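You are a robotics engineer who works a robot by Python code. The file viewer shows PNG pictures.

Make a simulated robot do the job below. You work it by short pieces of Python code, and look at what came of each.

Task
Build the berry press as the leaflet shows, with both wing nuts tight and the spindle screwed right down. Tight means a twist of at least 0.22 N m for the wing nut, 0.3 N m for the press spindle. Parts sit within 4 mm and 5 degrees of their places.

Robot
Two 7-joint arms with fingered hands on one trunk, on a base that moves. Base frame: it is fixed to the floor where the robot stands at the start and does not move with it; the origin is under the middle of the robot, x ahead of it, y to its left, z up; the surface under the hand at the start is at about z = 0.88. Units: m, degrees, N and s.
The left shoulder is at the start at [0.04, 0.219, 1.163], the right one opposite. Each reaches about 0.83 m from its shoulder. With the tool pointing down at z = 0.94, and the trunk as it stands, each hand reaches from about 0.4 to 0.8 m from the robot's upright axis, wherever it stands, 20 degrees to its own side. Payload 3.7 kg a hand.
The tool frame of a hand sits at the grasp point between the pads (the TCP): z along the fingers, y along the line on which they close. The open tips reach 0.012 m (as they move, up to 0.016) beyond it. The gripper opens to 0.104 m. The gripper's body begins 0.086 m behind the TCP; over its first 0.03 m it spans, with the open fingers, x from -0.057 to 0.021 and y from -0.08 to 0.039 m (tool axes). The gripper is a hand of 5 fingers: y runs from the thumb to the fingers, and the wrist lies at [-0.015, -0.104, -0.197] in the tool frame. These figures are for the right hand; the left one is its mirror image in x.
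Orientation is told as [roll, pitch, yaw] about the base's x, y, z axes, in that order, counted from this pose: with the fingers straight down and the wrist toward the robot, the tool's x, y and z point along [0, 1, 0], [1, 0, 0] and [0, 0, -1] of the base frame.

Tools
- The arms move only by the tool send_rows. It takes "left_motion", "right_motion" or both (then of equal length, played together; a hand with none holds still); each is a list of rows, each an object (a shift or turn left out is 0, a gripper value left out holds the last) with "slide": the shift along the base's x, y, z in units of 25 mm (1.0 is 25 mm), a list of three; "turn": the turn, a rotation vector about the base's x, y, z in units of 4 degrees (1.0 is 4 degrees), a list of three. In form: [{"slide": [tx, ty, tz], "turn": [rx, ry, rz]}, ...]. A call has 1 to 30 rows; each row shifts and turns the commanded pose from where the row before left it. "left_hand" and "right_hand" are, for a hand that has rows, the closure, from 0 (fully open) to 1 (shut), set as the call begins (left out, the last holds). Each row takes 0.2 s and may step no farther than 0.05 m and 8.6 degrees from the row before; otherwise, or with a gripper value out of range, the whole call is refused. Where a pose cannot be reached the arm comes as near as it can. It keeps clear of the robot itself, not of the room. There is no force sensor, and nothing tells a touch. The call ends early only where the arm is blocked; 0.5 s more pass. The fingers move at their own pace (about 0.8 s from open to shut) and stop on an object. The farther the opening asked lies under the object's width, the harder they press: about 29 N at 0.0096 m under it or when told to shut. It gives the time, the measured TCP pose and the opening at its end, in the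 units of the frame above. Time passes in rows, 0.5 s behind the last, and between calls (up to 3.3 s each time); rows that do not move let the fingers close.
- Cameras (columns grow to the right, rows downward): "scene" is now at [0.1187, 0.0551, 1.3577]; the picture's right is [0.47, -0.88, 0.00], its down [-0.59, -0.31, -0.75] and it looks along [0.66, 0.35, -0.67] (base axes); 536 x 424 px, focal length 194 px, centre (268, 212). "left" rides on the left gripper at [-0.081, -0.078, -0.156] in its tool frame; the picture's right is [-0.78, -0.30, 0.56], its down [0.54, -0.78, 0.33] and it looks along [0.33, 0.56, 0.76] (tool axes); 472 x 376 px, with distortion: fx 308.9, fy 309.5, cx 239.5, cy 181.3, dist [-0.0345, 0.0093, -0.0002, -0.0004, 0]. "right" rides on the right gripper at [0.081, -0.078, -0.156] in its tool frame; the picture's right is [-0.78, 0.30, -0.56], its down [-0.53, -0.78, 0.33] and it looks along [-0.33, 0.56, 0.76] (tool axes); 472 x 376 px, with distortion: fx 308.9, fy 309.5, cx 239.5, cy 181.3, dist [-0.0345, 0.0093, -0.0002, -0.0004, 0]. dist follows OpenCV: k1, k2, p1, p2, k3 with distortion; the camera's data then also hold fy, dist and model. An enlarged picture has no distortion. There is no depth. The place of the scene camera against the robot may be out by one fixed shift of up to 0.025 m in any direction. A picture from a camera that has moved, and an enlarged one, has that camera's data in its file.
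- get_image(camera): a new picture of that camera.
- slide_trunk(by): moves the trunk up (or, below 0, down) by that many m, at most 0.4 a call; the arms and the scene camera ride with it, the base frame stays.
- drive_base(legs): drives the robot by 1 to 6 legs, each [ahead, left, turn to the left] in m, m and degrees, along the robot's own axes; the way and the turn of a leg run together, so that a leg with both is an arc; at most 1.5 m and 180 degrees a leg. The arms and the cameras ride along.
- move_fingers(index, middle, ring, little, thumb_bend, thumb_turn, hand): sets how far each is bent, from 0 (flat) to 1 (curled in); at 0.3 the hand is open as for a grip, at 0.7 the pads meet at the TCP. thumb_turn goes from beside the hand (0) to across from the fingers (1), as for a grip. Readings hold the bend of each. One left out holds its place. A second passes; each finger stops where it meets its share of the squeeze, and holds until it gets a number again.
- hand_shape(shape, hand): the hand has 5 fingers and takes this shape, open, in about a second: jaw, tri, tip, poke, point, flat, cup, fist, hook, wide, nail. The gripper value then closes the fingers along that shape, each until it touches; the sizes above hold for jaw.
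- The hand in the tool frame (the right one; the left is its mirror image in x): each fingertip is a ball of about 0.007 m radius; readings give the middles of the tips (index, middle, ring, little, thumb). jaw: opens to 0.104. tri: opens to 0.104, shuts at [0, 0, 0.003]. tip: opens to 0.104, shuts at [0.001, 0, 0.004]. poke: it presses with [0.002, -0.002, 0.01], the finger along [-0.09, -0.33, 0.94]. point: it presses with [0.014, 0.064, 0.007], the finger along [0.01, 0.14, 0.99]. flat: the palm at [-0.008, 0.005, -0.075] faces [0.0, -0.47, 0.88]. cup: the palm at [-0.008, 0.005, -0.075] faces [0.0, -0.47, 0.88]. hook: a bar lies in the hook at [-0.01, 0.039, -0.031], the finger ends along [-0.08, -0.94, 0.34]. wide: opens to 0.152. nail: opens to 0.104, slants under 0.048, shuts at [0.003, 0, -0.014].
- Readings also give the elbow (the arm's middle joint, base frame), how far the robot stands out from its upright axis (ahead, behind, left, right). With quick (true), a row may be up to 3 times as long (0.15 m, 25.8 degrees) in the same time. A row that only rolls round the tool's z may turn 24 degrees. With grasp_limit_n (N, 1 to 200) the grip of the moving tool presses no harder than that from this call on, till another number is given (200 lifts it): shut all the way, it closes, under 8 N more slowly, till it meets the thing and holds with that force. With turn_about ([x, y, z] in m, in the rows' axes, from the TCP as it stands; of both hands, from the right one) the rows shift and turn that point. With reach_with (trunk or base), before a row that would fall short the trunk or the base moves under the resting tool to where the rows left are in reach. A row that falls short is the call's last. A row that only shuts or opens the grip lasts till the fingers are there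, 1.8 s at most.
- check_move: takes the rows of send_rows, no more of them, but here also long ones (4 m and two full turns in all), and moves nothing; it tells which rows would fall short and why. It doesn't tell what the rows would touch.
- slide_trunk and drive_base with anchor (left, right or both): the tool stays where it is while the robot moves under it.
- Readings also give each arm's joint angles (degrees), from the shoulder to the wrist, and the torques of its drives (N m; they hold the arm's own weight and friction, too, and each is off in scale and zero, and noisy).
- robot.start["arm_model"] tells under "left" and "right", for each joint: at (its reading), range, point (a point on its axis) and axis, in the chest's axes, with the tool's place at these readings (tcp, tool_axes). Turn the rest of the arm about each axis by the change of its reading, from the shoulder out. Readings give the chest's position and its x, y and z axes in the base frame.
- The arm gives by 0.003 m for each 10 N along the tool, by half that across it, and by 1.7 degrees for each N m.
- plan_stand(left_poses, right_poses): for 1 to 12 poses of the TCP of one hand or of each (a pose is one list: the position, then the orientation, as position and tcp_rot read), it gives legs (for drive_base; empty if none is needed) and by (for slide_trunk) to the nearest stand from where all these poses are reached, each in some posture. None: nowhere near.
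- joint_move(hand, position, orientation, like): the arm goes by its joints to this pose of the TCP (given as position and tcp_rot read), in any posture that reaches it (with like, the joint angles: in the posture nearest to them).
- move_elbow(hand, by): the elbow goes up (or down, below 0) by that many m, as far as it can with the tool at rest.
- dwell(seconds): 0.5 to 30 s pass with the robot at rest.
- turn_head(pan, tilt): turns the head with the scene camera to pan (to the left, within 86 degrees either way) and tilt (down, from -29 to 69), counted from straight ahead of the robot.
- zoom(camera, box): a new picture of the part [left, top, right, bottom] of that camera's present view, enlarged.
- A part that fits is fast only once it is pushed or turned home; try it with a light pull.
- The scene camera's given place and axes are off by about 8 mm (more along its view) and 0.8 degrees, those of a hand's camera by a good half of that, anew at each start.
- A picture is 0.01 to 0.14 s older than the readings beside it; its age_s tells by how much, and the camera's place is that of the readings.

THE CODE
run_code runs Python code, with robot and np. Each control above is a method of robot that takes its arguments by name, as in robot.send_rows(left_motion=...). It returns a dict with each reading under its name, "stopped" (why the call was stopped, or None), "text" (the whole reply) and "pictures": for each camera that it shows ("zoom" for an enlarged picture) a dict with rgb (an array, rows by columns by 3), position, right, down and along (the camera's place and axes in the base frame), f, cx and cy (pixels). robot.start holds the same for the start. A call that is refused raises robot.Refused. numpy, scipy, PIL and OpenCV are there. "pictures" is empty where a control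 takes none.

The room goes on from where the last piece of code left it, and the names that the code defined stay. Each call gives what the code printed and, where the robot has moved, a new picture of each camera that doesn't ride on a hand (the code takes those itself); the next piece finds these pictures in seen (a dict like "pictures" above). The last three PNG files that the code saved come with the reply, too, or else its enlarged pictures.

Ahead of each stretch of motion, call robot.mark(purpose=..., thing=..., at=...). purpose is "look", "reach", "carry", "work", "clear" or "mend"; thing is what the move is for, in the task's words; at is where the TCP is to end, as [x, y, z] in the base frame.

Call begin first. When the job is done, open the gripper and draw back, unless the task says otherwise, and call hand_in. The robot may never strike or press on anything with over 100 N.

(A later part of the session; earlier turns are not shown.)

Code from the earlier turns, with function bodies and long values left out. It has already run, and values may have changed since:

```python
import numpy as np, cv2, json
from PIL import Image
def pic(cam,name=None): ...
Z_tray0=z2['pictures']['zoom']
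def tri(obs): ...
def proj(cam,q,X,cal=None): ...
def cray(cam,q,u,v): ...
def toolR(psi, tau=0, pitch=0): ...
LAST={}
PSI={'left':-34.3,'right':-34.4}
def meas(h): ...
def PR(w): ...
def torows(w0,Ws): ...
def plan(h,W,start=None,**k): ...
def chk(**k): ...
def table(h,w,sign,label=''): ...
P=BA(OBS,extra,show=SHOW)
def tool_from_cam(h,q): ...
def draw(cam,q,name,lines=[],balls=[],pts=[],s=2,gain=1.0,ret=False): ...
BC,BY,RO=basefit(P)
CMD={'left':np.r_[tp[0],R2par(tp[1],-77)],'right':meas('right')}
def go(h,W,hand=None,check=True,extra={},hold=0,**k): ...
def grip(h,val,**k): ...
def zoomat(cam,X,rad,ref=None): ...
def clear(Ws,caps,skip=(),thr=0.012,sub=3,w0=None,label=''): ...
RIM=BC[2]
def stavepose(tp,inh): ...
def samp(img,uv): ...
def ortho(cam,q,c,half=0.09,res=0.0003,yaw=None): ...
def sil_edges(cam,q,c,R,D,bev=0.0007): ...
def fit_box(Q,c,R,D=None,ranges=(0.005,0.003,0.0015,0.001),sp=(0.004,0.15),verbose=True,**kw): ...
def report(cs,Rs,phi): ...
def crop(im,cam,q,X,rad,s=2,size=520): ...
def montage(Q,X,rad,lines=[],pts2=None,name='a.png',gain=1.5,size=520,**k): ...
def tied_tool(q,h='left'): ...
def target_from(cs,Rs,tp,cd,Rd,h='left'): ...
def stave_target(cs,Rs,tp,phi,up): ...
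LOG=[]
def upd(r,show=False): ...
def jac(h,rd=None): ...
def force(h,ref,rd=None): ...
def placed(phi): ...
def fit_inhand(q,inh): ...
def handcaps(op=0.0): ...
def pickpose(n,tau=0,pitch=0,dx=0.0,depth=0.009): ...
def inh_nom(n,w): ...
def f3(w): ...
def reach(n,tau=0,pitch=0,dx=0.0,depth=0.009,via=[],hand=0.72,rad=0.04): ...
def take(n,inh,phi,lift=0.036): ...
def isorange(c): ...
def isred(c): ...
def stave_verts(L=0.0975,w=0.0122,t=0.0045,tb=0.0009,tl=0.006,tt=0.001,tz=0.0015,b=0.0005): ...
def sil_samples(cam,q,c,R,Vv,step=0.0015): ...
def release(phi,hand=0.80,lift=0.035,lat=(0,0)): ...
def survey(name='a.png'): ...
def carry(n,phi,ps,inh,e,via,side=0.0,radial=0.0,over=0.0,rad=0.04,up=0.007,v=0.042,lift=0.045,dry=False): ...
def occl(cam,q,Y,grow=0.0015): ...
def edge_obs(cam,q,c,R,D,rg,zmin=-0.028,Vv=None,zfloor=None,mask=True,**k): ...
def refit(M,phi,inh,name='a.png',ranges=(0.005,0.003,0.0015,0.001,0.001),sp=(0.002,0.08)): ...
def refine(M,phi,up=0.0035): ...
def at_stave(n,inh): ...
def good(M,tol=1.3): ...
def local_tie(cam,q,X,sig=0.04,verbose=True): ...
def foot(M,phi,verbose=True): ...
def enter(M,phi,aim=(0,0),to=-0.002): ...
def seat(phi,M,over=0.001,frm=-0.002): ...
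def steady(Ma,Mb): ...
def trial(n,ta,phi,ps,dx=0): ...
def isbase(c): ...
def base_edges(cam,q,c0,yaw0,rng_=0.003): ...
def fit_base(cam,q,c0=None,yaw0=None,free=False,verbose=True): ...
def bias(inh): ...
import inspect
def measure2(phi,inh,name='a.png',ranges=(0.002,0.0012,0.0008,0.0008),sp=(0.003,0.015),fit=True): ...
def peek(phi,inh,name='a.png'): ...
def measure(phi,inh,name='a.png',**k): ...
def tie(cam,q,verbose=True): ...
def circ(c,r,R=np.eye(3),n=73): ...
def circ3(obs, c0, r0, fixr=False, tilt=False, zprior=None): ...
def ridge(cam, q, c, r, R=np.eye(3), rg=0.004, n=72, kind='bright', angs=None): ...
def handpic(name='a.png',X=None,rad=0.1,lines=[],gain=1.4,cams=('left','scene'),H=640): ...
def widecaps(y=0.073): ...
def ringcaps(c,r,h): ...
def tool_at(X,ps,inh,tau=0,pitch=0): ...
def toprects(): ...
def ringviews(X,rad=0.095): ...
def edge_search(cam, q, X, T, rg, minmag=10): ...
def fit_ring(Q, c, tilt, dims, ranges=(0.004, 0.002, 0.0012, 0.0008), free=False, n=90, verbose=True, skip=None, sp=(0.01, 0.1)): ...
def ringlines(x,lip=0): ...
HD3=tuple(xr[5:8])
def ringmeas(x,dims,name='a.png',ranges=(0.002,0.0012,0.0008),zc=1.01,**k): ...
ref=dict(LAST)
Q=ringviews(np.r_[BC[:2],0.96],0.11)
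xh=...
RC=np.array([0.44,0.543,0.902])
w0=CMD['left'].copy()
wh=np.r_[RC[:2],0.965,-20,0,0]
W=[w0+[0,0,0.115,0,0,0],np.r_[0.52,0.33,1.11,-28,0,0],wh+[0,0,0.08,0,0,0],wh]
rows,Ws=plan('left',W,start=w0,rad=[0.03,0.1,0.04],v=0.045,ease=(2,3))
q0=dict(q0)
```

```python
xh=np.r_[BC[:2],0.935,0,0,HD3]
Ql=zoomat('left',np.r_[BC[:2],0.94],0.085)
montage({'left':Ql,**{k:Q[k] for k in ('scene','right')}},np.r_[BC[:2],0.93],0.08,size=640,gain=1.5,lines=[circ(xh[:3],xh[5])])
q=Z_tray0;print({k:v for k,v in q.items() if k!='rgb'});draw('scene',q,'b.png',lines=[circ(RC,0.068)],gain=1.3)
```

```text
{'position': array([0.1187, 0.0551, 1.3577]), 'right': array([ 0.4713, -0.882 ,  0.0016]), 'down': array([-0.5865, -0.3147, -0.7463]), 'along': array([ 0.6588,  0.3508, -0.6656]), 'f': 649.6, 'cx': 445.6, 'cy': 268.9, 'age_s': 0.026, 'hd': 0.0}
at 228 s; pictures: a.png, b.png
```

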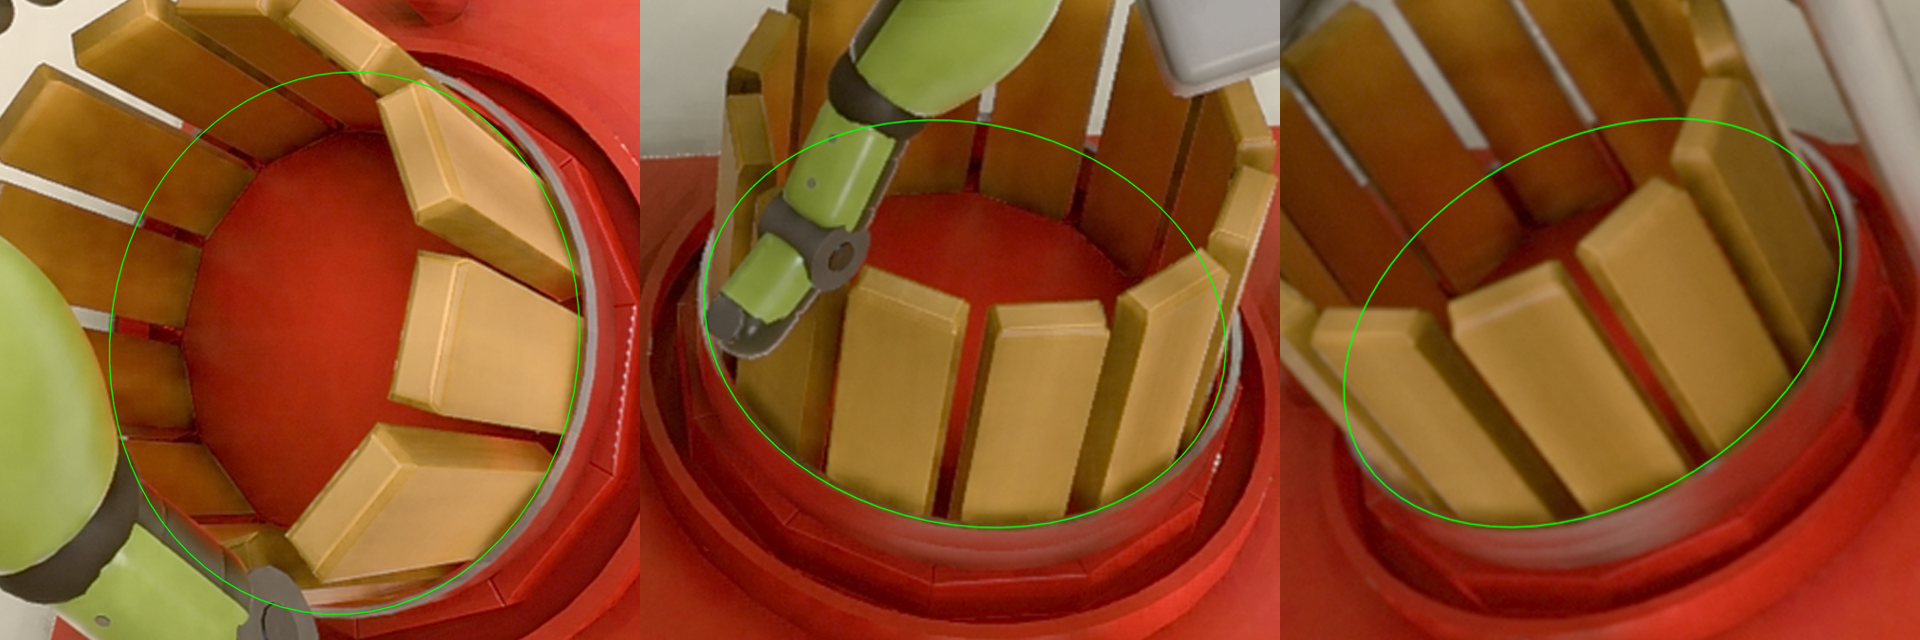

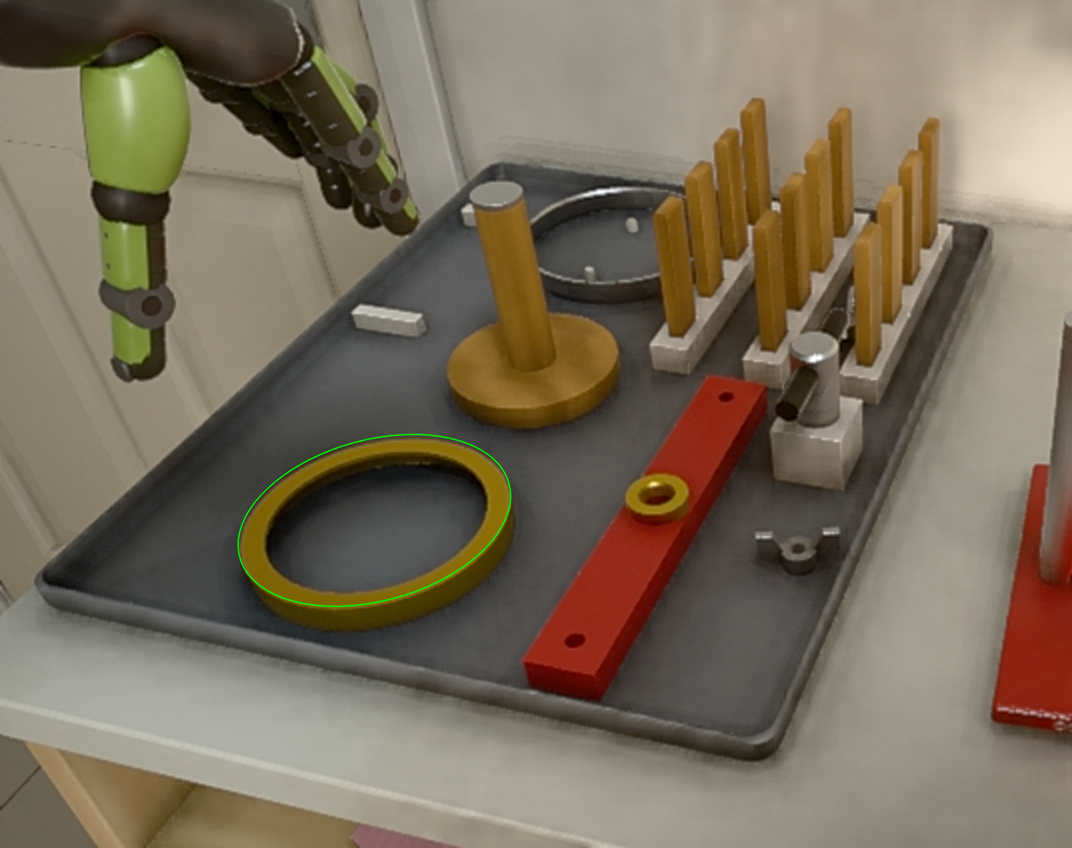

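```python
w0=CMD['left'].copy();wh=np.r_[RC[:2]+[0.003,-0.003],0.955,-35,0,0]
W=[w0+[0,0,0.115,0,0,0],np.r_[0.58,0.36,1.11,-35,0,0],wh+[0.01,-0.01,0.11,0,0,0],wh]
rows,Ws=plan('left',W,start=w0,rad=[0.03,0.1,0.05],v=0.045,ease=(2,3));print(len(rows))
o=clear(Ws[1:],widecaps(0.083),thr=0.03);t=chk(left_motion=rows[:30]);print(t[:40])
for w in list(Ws[::3])+[wh-[0,0,0.065,0,0,0]]: table('left',w,-1,'%.0f'%w[3])
if t.startswith('every') and min([v[0] for v in o.values()]+[99])>10:
    robot.mark(purpose='reach',thing='brass ring',at=f3(np.r_[RC[:2],0.89]))
    go('left',W,rad=[0.03,0.1,0.05],v=0.045,ease=(2,3))
    Q,tp=handpic('a.png',RC,0.12,[circ(RC,0.068)])
```

```text
18
 near (mm,row,part): {}
every row is in reach
left fingertips at
-35              .   .   2   7   7   7   7   .   .   .   .   .   . |   .   .   .   .   .   .   .   7   7   7   3   .   .
-35              .   .   .   2  10  10   5   .   .   .   .   .   . |   .   .   .   .   .   .  10  10  10   9   .   .   .
-35              .   .   .  10  10   .   .   .   .   .   .   .   . |   .   .   .   2  10  10  10  10  10   1   .   .   .
-35              .   .   1  15   0   .   .   .   .   .   .   .   . |   .   .   1  15  16  13   8   3   .   .   .   .   .
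-35              .   .   .  10   .   .   .   .   .   .   .   .   . |   .   .   .   1   .   .   .   .   .   .   .   .   .
-35              .   .   0  13   4   .   .   .   .   .   .   .   . |   .   .   .   .   .   .   .   .   .   .   .   .   4
-35              .   .   6  19  12   0   .   .   .   .   .   .   . |   .   .   .   .   .   .   .   .   .   0   .  13  13
left 18 rows t 232.6 at [  0.4429   0.5401   0.9545 -35.1007  -0.1     -0.4   ] err mm/deg [-0.1  0.1 -0.5 -0.1 -0.1 -0.4] open 0.1521 
   q [-48.8, 18.2, 96.8, 113.7, 89.4, -99.4, -49.1] el [0.1431, 0.4857, 1.0117] tq [-6.79, 7.08, 4.16, 2.65, 0.58, 0.62, 0.07]
tips z [0.9707 0.9695 0.9729 0.9933 0.9706] tp [0.4439 0.5395 0.9558]
at 233 s; pictures: scene, a.png
```

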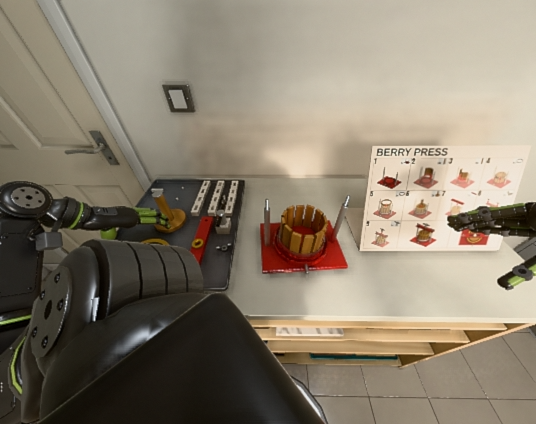

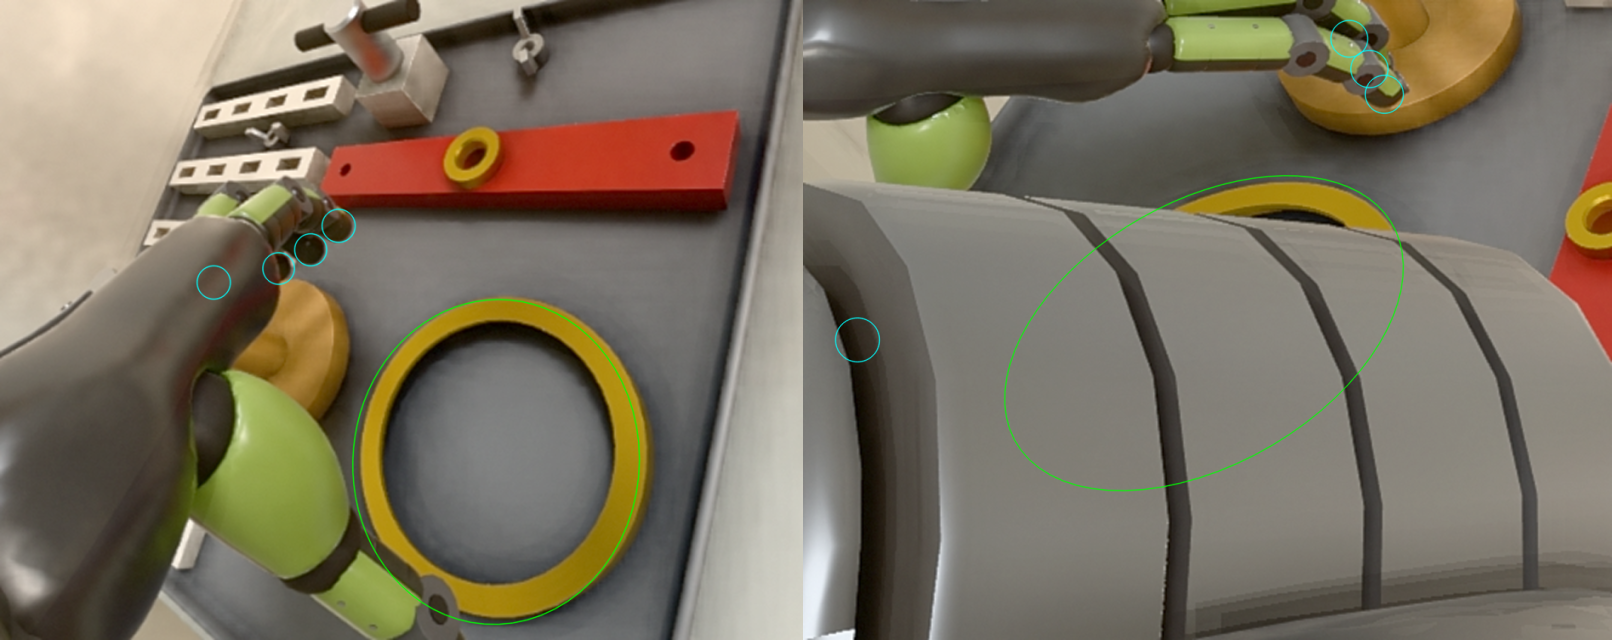

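```python
QT1={'full':pic('left'),'bar':zoomat('left',(P['hf']+P['hn'])/2,0.14),'sp':zoomat('left',P['sp']-[0,0,0.03],0.07),'wn1':zoomat('left',P['wn1'],0.03),'wn2':zoomat('left',P['wn2'],0.04),
     'sbar':zoomat('scene',(P['hf']+P['hn'])/2,0.13),'ssp':zoomat('scene',P['sp']-[0,0,0.03],0.07),'swn1':zoomat('scene',P['wn1'],0.035),'spl':zoomat('scene',np.r_[0.596,0.566,0.95],0.09)}
ql=zoomat('left',RC,0.08);qs=zoomat('scene',RC,0.08)
c0=np.array([0.437,0.541,0.902])
xr,P2=fit_ring({'left':ql},c0,[0,0],(0.0555,0.067,0.014),ranges=(0.005,0.003,0.0015,0.001),free=True,sp=(0.003,0.003),skip=lambda cam,kind,a:kind=='ib')
print('in tool',np.round(tp[1].T@(xr[:3]-tp[0]),4))
montage({'left':ql,'scene':qs},xr[:3],0.085,lines=ringlines(xr),pts2=P2,size=800,gain=1.5)
```

```text
ring [0.4374 0.5396 0.9018] tilt [ 0.11 -0.52] dims [55.45 66.65 -0.71] {'lob': (14, 14, -0.01), 'lit': (14, 14, 0.02), 'lot': (48, 50, -0.0)}
in tool [-0.0039 -0.0052  0.054 ]
at 233 s; pictures: a.png
```

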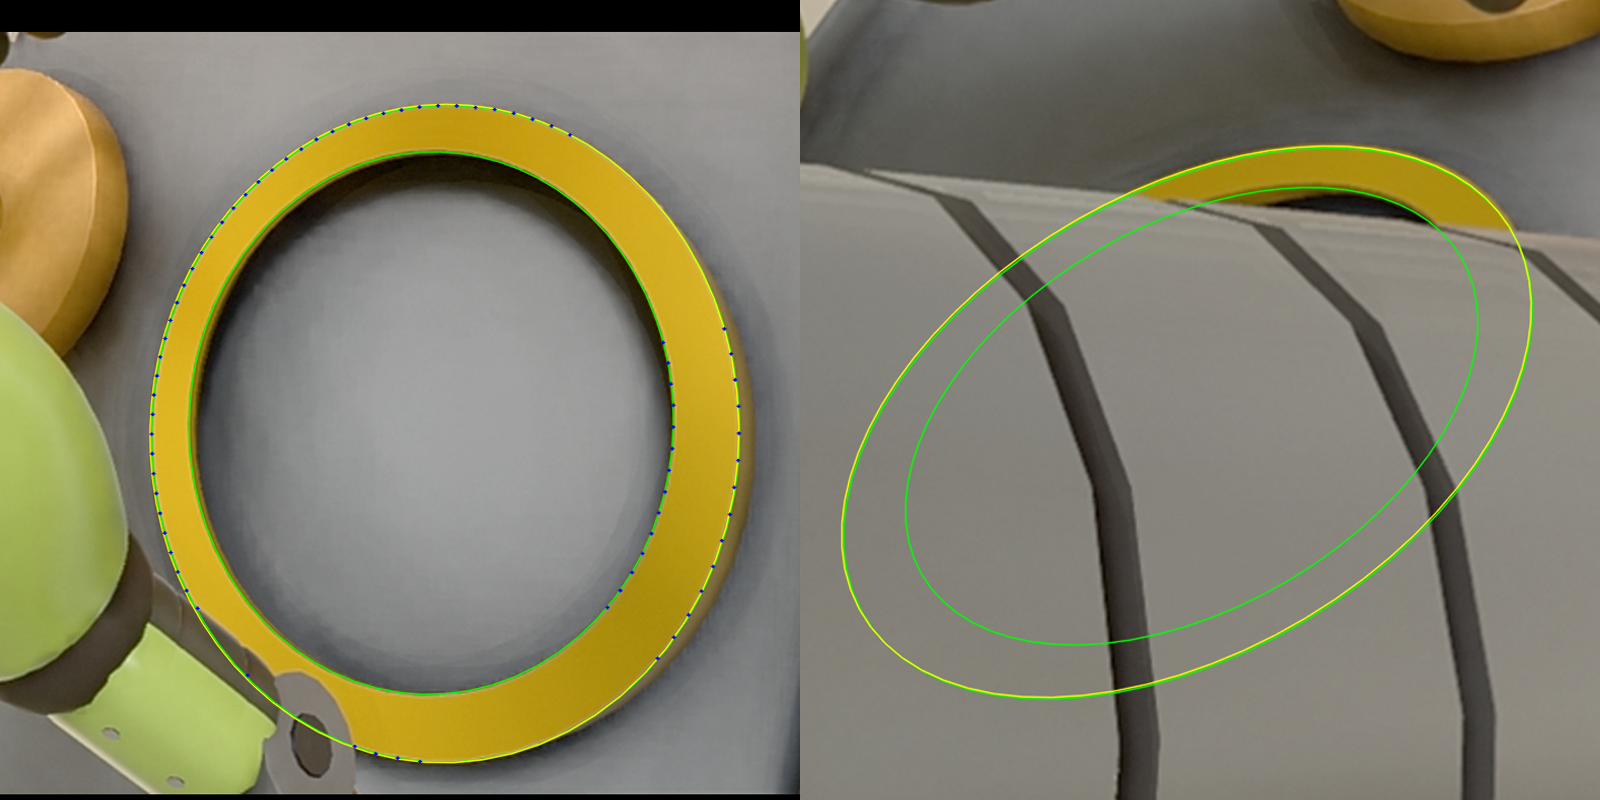

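```python
RC=xr[:3].copy();R0=PR(CMD['left'])[1]
wg=CMD['left']+np.r_[R0@[-0.0039-0.005,-0.0052,0],0,0,0];wg[2]=0.8905
go('left',[wg+[0,0,0.03,0,0,0],wg],v=0.02,rad=0.015,ease=(1,3))
REF=dict(LAST);q=pic('left');tp=tool_from_cam('left',q);e=tp[1].T@(RC-tp[0]);print('ring in tool',np.round(e,4))
if abs(e[0]-0.005)<0.004 and abs(e[1])<0.004 and abs(e[2]+0.0115)<0.003:
    grip('left',0.2,grasp_limit_n=14);print(force('left',REF))
    robot.mark(purpose='carry',thing='brass ring',at=f3(np.r_[BC[:2],0.995]))
    go('left',[CMD['left']+[0,0,0.025,0,0,0]],v=0.012,ease=(2,1));print(LAST['left_fingertips'])
ql=zoomat('left',RC+[0,0,0.025],0.08);tp=tool_from_cam('left',ql)
xr,P2=fit_ring({'left':ql},RC+[0,0,0.025],[0,0],(0.0555,0.06665,0.0),ranges=(0.005,0.003,0.0015,0.001),sp=(0.01,0.1),skip=lambda cam,kind,a:kind=='ib')
RIN=tp[1].T@(xr[:3]-tp[0]);print('in tool',np.round(RIN,4));draw('left',ql,'a.png',lines=ringlines(xr),gain=1.4)
```

```text
left 6 rows t 234.0 at [  0.433    0.5347   0.89   -35.101   -0.2     -0.3   ] err mm/deg [-0.6 -1.  -0.5 -0.1 -0.2 -0.3] open 0.1521 
   q [-45.2, 11.5, 90.0, 112.0, 83.3, -94.6, -57.5] el [0.1276, 0.4548, 0.987] tq [-7.65, 6.22, 4.46, 3.54, 0.9, 0.35, 0.06]
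ring in tool [ 0.0053 -0.0005 -0.0108]
t 235.1 open 0.1299 tips [[-0.0059, 0.0712, -0.005], [0.0106, 0.072, -0.004], [0.0285, 0.0687, -0.0048], [0.0433, 0.0625, -0.0233], [-0.0008, -0.0726, -0.0061]] err [-0.6 -2.   1.6 -0.1 -0.3 -0.4]
[-0.2404  0.6963 -2.6344]
left 4 rows t 236.4 at [  0.4318   0.5352   0.9151 -35.2009  -0.1     -0.5   ] err mm/deg [-1.8 -0.5 -0.4 -0.2 -0.1 -0.5] open 0.1222 
   q [-47.0, 13.2, 92.7, 113.6, 86.1, -96.5, -54.3] el [0.127, 0.4641, 0.993] tq [-7.39, 6.24, 4.19, 3.02, 0.72, 0.49, 0.0]
[[-0.0064, 0.0674, -0.0028], [0.0106, 0.0681, -0.0012], [0.0265, 0.0675, -0.0049], [0.0424, 0.0647, -0.0248], [0.0002, -0.0676, -0.0025]]
 ring [0.4379 0.5388 0.9209] tilt [ 5.37 -7.83] dims [55.5  66.65 -0.  ] {'lob': (7, 10, -0.03), 'lit': (1, 2, -0.46), 'lot': (12, 15, -0.0)}
in tool [ 0.0048  0.0028 -0.0046]
at 236 s; pictures: scene, a.png
```

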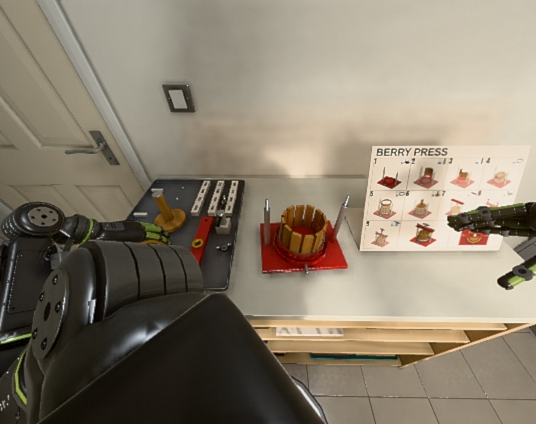

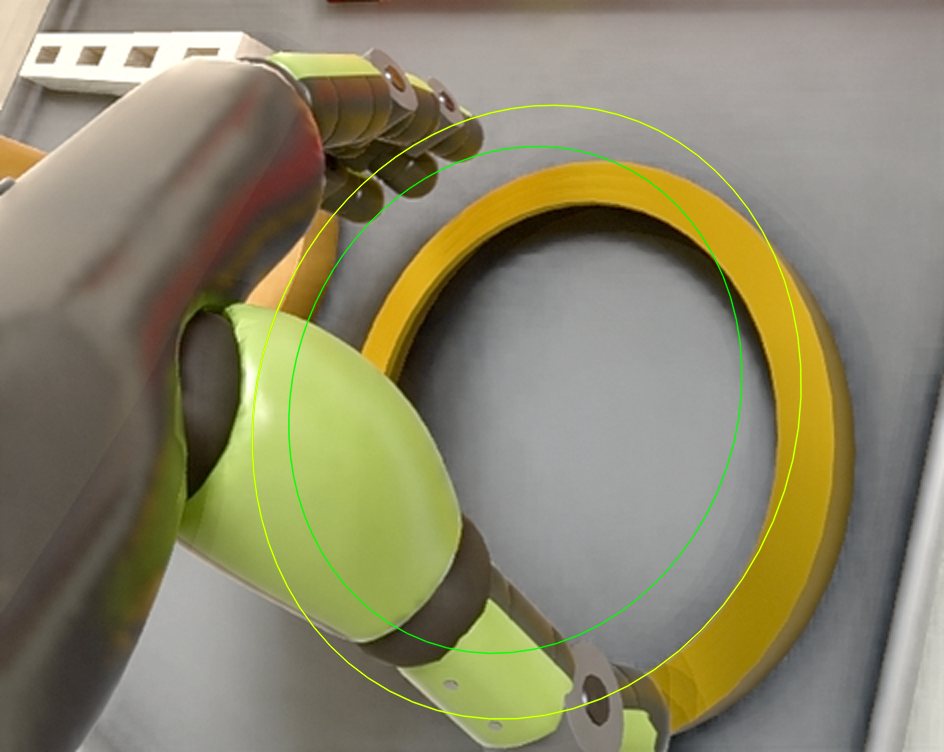

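```python
ql=zoomat('left',RC,0.08);tp=tool_from_cam('left',ql)
xr,P2=fit_ring({'left':ql},RC,[0,0],(0.0555,0.06665,0.0),ranges=(0.005,0.003,0.0015,0.001),sp=(0.005,0.003),skip=lambda cam,kind,a:kind in('ib','ob'))
print('in tool',np.round(tp[1].T@(xr[:3]-tp[0]),4),tp[0],CMD['left'])
draw('left',ql,'a.png',lines=[circ(xr[:3],0.06665)]+[(circ(xr[:3]-[0,0,h],0.06665),(0,255,255)) for h in (0.010,0.014)],gain=1.4)
draw('scene',Z_tray0,None);im=crop(draw('scene',Z_tray0,None,ret=True,lines=[],gain=1.5),'scene',Z_tray0,RC,0.075,size=800);Image.fromarray(im).save('b.png')
for r in LOG[-4:]: print(r['clock'],r['left_fingertips'],r['left_bend'],r['left_joint torques']) if isinstance(r,dict) and 'left_bend' in r else print(type(r))
```

```text
ring [0.4383 0.5428 0.8921] tilt [ 3.22 -2.6 ] dims [55.5  66.65  0.  ] {'lit': (13, 19, -0.01), 'lot': (30, 30, 0.0)}
in tool [0.0081 0.0009 0.0242] [0.4329 0.5365 0.9163] [  0.4336   0.5357   0.9155 -35.       0.       0.    ]
232.6 [[-0.007, 0.0822, -0.0152], [0.0106, 0.0828, -0.0139], [0.0273, 0.0826, -0.0172], [0.0461, 0.0781, -0.0375], [0.0004, -0.0835, -0.0146]] [0.14, 0.16, 0.13, 0.0, 0.0, 1.0] [-6.79, 7.08, 4.16, 2.65, 0.58, 0.62, 0.07]
234.0 [[-0.007, 0.0822, -0.0152], [0.0106, 0.0828, -0.0139], [0.0273, 0.0826, -0.0172], [0.0461, 0.0781, -0.0375], [0.0004, -0.0835, -0.0146]] [0.14, 0.16, 0.13, 0.0, 0.0, 1.0] [-7.65, 6.22, 4.46, 3.54, 0.9, 0.35, 0.06]
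235.1 [[-0.0059, 0.0712, -0.005], [0.0106, 0.072, -0.004], [0.0285, 0.0687, -0.0048], [0.0433, 0.0625, -0.0233], [-0.0008, -0.0726, -0.0061]] [0.23, 0.23, 0.24, 0.24, 0.0, 1.0] [-7.78, 5.99, 3.98, 3.0, 0.48, 0.23, 0.05]
236.4 [[-0.0064, 0.0674, -0.0028], [0.0106, 0.0681, -0.0012], [0.0265, 0.0675, -0.0049], [0.0424, 0.0647, -0.0248], [0.0002, -0.0676, -0.0025]] [0.26, 0.25, 0.24, 0.19, 0.0, 0.98] [-7.39, 6.24, 4.19, 3.02, 0.72, 0.49, 0.0]
at 236 s; pictures: a.png, b.png
```

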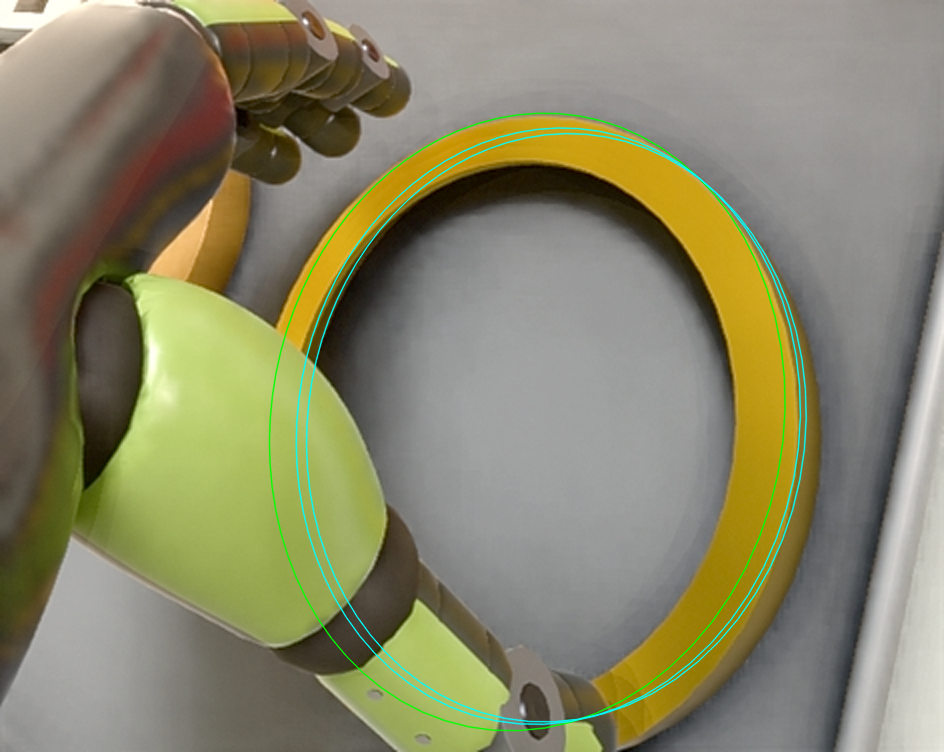

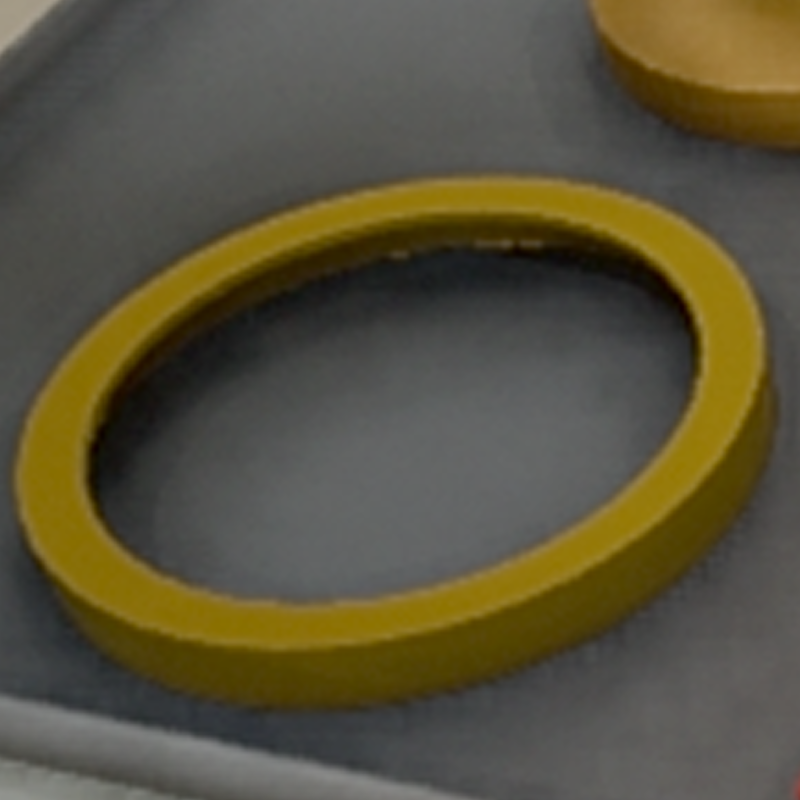

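```python
ot=np.array([(280,330),(330,225),(420,148),(540,116),(640,143),(730,230),(785,350),(798,450),(780,560),(720,660),(640,718)])/2
x=circ3([('left',ql,ot)],RC,0.06665,fixr=True)
ob=np.array([(812,360),(821,440),(805,565),(745,670)])/2
for h in (0.010,0.012,0.014,0.016):
    C=proj('left',ql,circ(x[:3]-[0,0,h],0.06665,n=2000));print(h,np.round(np.linalg.norm(C[None]-ob[:,None],axis=2).min(1),1))
print('in tool',np.round(tp[1].T@(x[:3]-tp[0]),4))
draw('left',ql,'a.png',lines=[circ(x[:3],0.06665),circ(x[:3],0.0555)]+[(circ(x[:3]-[0,0,h],0.06665),(0,255,255)) for h in (0.013,)],gain=1.4)
```

```text
circle [0.4322 0.5456 0.901  0.0666] tilt [0. 0.] rms px 2.42
0.01 [4.5 5.3 8.2 6.9]
0.012 [3.2 3.7 6.6 5.6]
0.014 [2.  2.3 5.1 4.5]
0.016 [0.7 0.8 3.6 3.3]
in tool [ 0.0069 -0.0058  0.0153]
at 236 s; pictures: a.png
```

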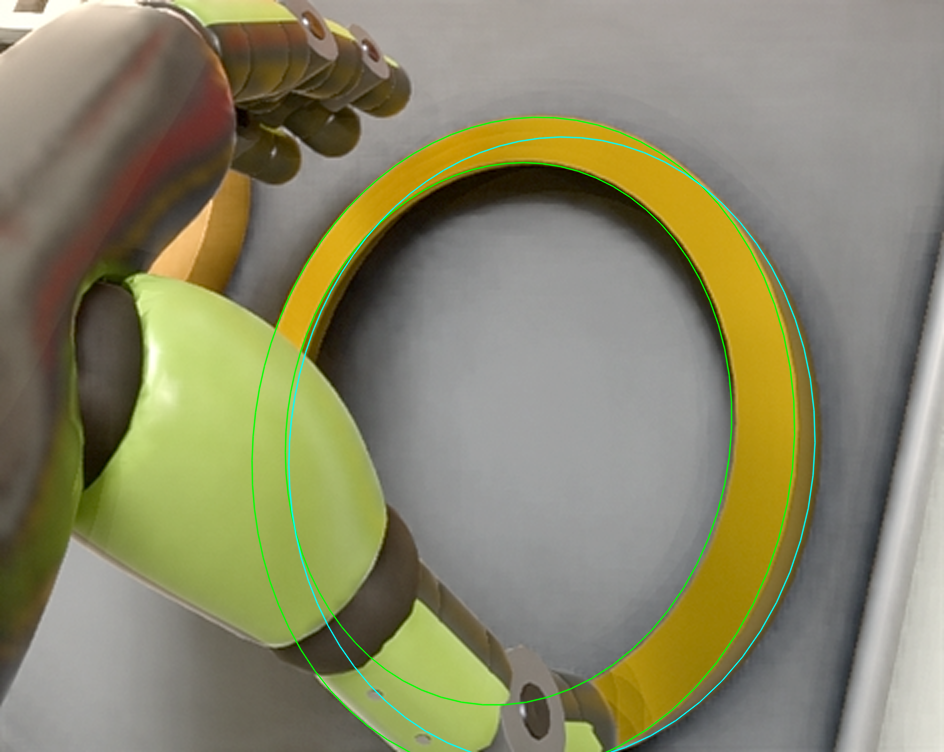

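```python
Qh=ringviews(np.r_[BC[:2],1.01]) if 0 else {c:zoomat(c,np.r_[BC[:2],1.01],0.095) for c in ('scene','right')}
for c in Qh: tie(c,Qh[c])
pt=np.array([0.5962,0.1143,1.0154])+[0.0005,0,-0.001];Rt=toolR(-35.1,-0.1,-0.4)
def inplane(cam,q,u,v,xp):
    o,d=cray(cam,q,u/2,v/2);o=Rt.T@(o-pt);d=Rt.T@d;return np.round((o+d*(xp-o[0])/d[0])*1000,1)
for n,(u,v),xp in [('thumb IP',(172,437),-0.010),('thumb MCP',(185,315),-0.005),('thumb tip',(200,500),0),('idx DIP',(715,217),-0.014),('idx PIP',(643,163),-0.016),('idx MCP',(470,65),-0.018),('idx tip',(738,248),-0.006),('mid PIP',(662,83),0.002)]:
    print(n,inplane('right',Qh['right'],u,v,xp))
print('scene thumb IP',inplane('scene',Qh['scene'],392,487,-0.010))
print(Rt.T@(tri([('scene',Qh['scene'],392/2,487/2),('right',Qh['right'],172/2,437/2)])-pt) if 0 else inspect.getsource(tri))
```

```text
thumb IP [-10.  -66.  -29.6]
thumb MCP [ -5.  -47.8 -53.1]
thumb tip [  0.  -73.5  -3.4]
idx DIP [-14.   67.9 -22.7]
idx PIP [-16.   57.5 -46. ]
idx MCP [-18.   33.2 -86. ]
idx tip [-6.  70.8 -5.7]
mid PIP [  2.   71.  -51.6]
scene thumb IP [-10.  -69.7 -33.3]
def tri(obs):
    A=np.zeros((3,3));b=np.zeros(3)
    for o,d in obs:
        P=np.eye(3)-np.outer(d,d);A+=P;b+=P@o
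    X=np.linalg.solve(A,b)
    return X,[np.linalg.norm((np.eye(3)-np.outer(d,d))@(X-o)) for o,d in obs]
at 236 s; pictures: 914_zoom.png, 916_zoom.png
```

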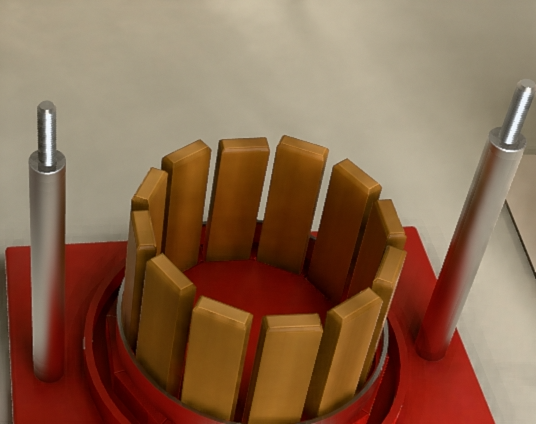

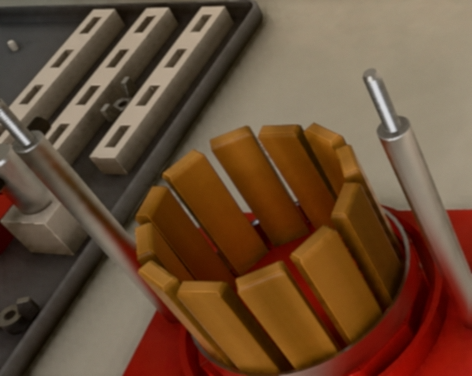

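```python
RC=x[:3].copy();R0=PR(CMD['left'])[1]
wg=CMD['left']+np.r_[R0@[0.0069-0.006,-0.0058,0],0,0,0];wg[2]=0.8925;wg[5]=1.2
print('thumb/finger z',(toolR(*wg[3:])@[0,-0.072,-0.006])[2],(toolR(*wg[3:])@[0.01,0.072,-0.004])[2])
robot.mark(purpose='mend',thing='brass ring',at=f3(wg))
Ws=[wg+[0,0,dz,0,0,0] for dz in (0.022,0.019,0.011,0.004,0.001,0)]
upd(robot.send_rows(left_motion=torows(CMD['left'],Ws),left_hand=0.0));CMD['left']=wg.copy()
REF=dict(LAST);q=pic('left');tp=tool_from_cam('left',q);e=tp[1].T@(RC-tp[0]);print('ring in tool',np.round(e,4),tp[0],meas('left'))
grip('left',0.27,grasp_limit_n=22);print(force('left',REF),LAST['left_bend'])
ql=zoomat('left',RC,0.08);tp=tool_from_cam('left',ql);TT=np.array(LAST['left_fingertips'])@tp[1].T+tp[0];print(TT[:,2],tp[0])
draw('left',ql,'a.png',lines=[circ(RC,0.06665)],balls=[(t,0.007) for t in TT],gain=1.5)
```

```text
thumb/finger z 0.004490829869247372 0.005506976965501083
ring in tool [ 0.007  -0.001  -0.0073] [0.4291 0.5393 0.8937] [  0.4291   0.5394   0.8922 -35.0948  -0.3      1.    ]
t 238.8 open 0.1266 tips [[-0.006, 0.0711, -0.004], [0.0111, 0.0711, -0.0034], [0.0282, 0.0676, -0.0034], [0.0427, 0.0607, -0.0218], [-0.0009, -0.0716, -0.0058]] err [-2.3 -0.7  0.6 -0.1 -0.3 -0.2]
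[-1.1682 -0.9358 -0.3886] [0.23, 0.23, 0.24, 0.24, 0.0, 1.0]
[0.8994 0.8989 0.8989 0.9173 0.8983] [0.4286 0.5384 0.894 ]
at 239 s; pictures: scene, a.png
```

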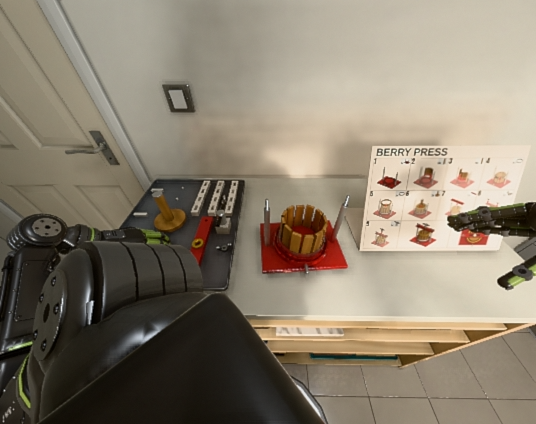

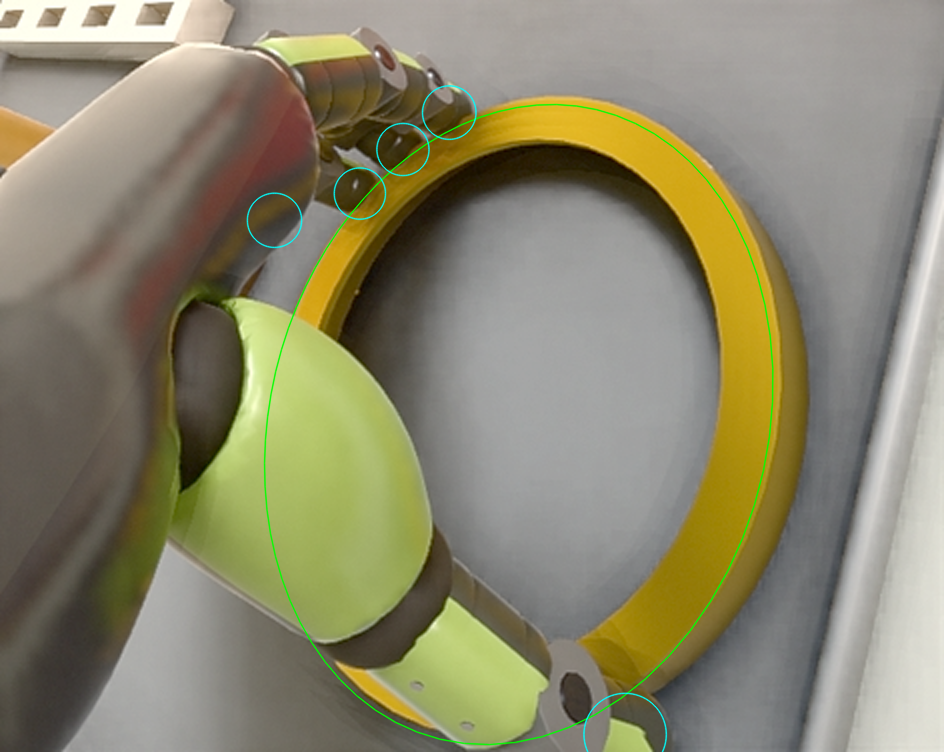

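```python
robot.mark(purpose='carry',thing='brass ring',at=f3(np.r_[BC[:2],0.995]))
w0=CMD['left'].copy();Ws=[w0+[0,0,dz,0,0,0] for dz in (0.001,0.0025,0.005,0.008,0.012)]
upd(robot.send_rows(left_motion=torows(w0,Ws)));CMD['left']=Ws[-1];print(LAST['left_opening'],LAST['left_fingertips'],force('left',REF))
ql2=zoomat('left',RC+[0,0,0.012],0.08);tp=tool_from_cam('left',ql2);TT=np.array(LAST['left_fingertips'])@tp[1].T+tp[0];print(TT[:,2],tp[0])
draw('left',ql2,'a.png',lines=[circ(RC+[0,0,0.012],0.06665)],balls=[(t,0.007) for t in TT],gain=1.5)
```

```text
0.1023 [[-0.0057, 0.0527, 0.0039], [0.011, 0.0561, 0.0028], [0.0267, 0.0632, -0.003], [0.0429, 0.056, -0.0186], [-0.0005, -0.046, 0.0031]] [-1.2714  1.0509 -0.3536]
[0.9019 0.9031 0.9091 0.9246 0.9007] [0.4291 0.54   0.9047]
at 241 s; pictures: scene, a.png
```

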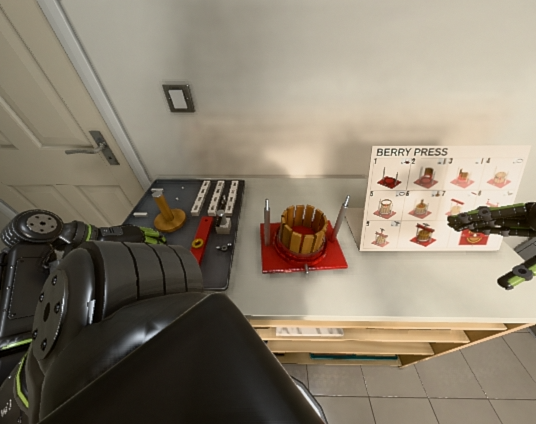

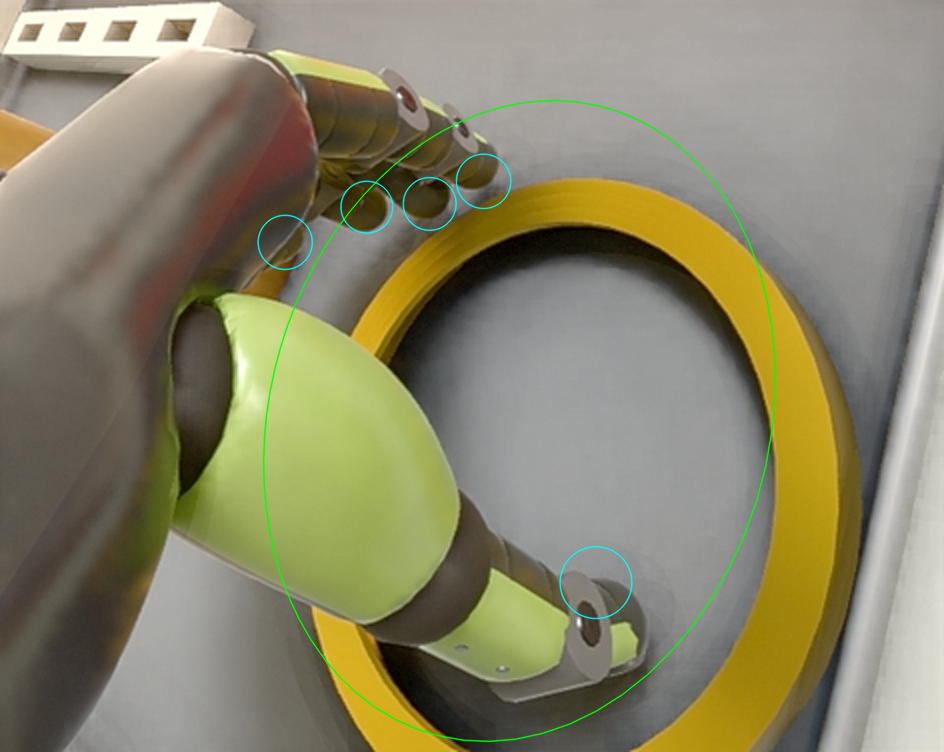

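```python
qf=pic('left');tp=tool_from_cam('left',qf)
it=np.array([(392,355),(440,285),(510,238),(580,226),(660,255),(730,330),(768,420),(775,520),(755,610),(710,700),(660,748),(400,700),(440,738)])/2
ot=np.array([(352,332),(420,245),(500,193),(580,178),(670,198),(750,255),(810,350),(835,460),(830,570),(795,680),(315,620),(345,705)])/2
for r_ in (0.06665,0.067,0.0675):
    x=circ3([('left',ql2,ot)],RC+[-0.016,0.012,0],r_,fixr=True)
x=circ3([('left',ql2,ot)],RC+[-0.016,0.012,0],0.067,fixr=True)
xr,P2=fit_ring({'left':ql2},x[:3],[0,0],(0.0558,0.067,0.0),ranges=(0.001,0.0008),sp=(0.005,0.002),skip=lambda cam,kind,a:kind in('ib','ob'))
print('in tool',np.round(tp[1].T@(xr[:3]-tp[0]),4))
TT=np.array(LAST['left_fingertips'])@tp[1].T+tp[0]
draw('left',qf,'a.png',lines=[circ(xr[:3],0.067),circ(xr[:3],0.0558),(circ(xr[:3]-[0,0,0.014],0.067),(0,255,255))],balls=[(t,0.007) for t in TT],gain=1.5)
r=upd(robot.get_image('scene')) if 0 else None
draw('scene',zoomat('scene',RC,0.12),'b.png',lines=[circ(xr[:3],0.067)],gain=1.4)
```

```text
circle [0.4186 0.5569 0.9017 0.0666] tilt [0. 0.] rms px 0.37
circle [0.4192 0.5571 0.9009 0.067 ] tilt [0. 0.] rms px 0.37
circle [0.42   0.5574 0.8997 0.0675] tilt [0. 0.] rms px 0.37
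circle [0.4192 0.5571 0.9009 0.067 ] tilt [0. 0.] rms px 0.37
 ring [0.419  0.5573 0.9005] tilt [ 0.03 -0.5 ] dims [55.8 67.   0. ] {'lit': (18, 18, 0.01), 'lot': (31, 31, 0.0)}
in tool [ 0.0083 -0.0183  0.0039]
at 241 s; pictures: a.png, b.png
```

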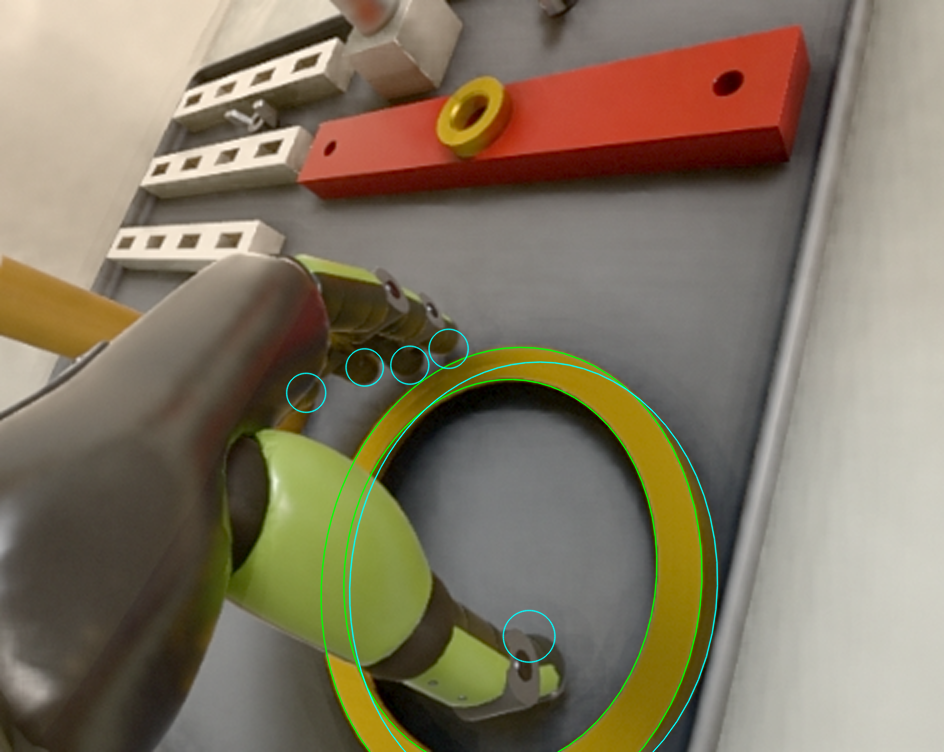

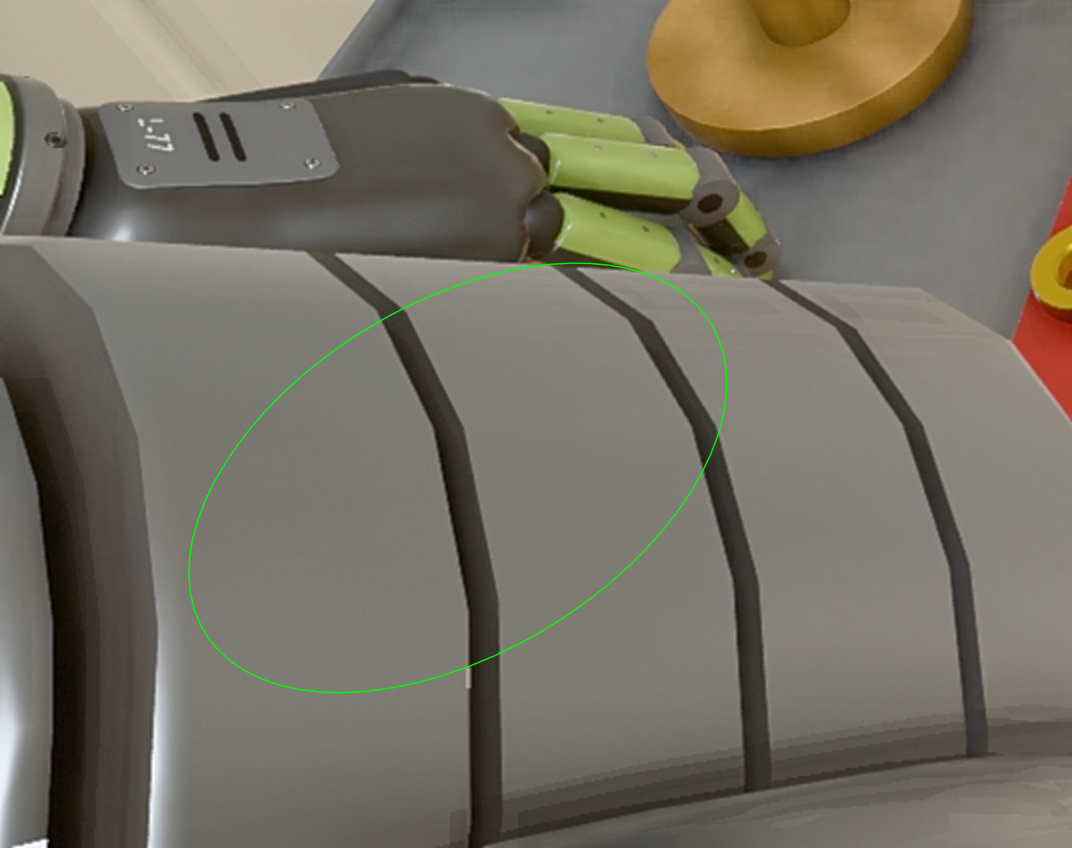

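```python
RC=xr[:3].copy();w0=CMD['left'].copy();off=w0[:3]-tp[0];print(off)
wg=tool_at(RC,-44,np.array([0.006,0.0005,0]),0,1.3);wg[:2]+=off[:2]*0.7;wg[2]=0.8880
robot.mark(purpose='mend',thing='brass ring',at=f3(wg))
go('left',[w0+[0,0,0.017,0,0,0]],v=0.012,ease=(0,0),check=False)
Ws=[np.r_[(CMD['left']*0.5+wg*0.5)[:2],0.922,-39.5,0,1.3]]+[wg+[0,0,dz,0,0,0] for dz in (0.030,0.021,0.011,0.004,0.001,0)]
print(chk(left_motion=torows(CMD['left'],Ws))[:30])
upd(robot.send_rows(left_motion=torows(CMD['left'],Ws),left_hand=0.0));CMD['left']=wg.copy();PSI['left']=wg[3]
REF=dict(LAST);q=pic('left');tp=tool_from_cam('left',q);e=tp[1].T@(RC-tp[0]);print('ring in tool',np.round(e,4),tp[0],meas('left'))
if abs(e[0]-0.006)<0.004 and abs(e[1])<0.004:
    grip('left',0.25,grasp_limit_n=22);print(force('left',REF),LAST['left_bend'])
ql=zoomat('left',RC,0.085);tp=tool_from_cam('left',ql);TT=np.array(LAST['left_fingertips'])@tp[1].T+tp[0];print(TT[:,2],tp[0])
draw('left',ql,'a.png',lines=[circ(RC,0.067)],balls=[(t,0.007) for t in TT],gain=1.5)
draw('left',zoomat('left',TT[1],0.03),'b.png',balls=[(t,0.007) for t in TT],gain=1.9)
```

```text
[ 0.0003 -0.0003 -0.0002]
left 2 rows t 241.4 at [  0.4284   0.5371   0.9219 -35.193   -0.3999   1.    ] err mm/deg [-1.  -2.7  0.4 -0.2 -0.4 -0.2] open 0.1122 
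   q [-46.8, 12.8, 94.6, 113.0, 87.6, -97.4, -55.3] el [0.1246, 0.4619, 0.9946] tq [-7.98, 6.0, 4.38, 3.07, 0.73, 0.48, 0.08]
every row is in reach
left fin
ring in tool [ 0.0071 -0.0007 -0.0124] [0.4147 0.5515 0.8881] [  0.4135   0.5531   0.8879 -44.1958  -0.2      1.2   ]
t 244.2 open 0.1315 tips [[-0.0071, 0.0723, -0.0047], [0.0103, 0.0722, -0.0042], [0.0282, 0.0692, -0.0043], [0.0438, 0.0629, -0.0229], [0.0002, -0.0742, -0.007]] err [-1.5 -0.5  2.  -0.2 -0.3 -0.1]
[-0.249  -0.8317 -1.796 ] [0.23, 0.23, 0.24, 0.23, 0.0, 1.0]
[0.8966 0.8963 0.8964 0.915  0.8958] [0.4149 0.5524 0.8904]
at 244 s; pictures: scene, a.png, b.png
```

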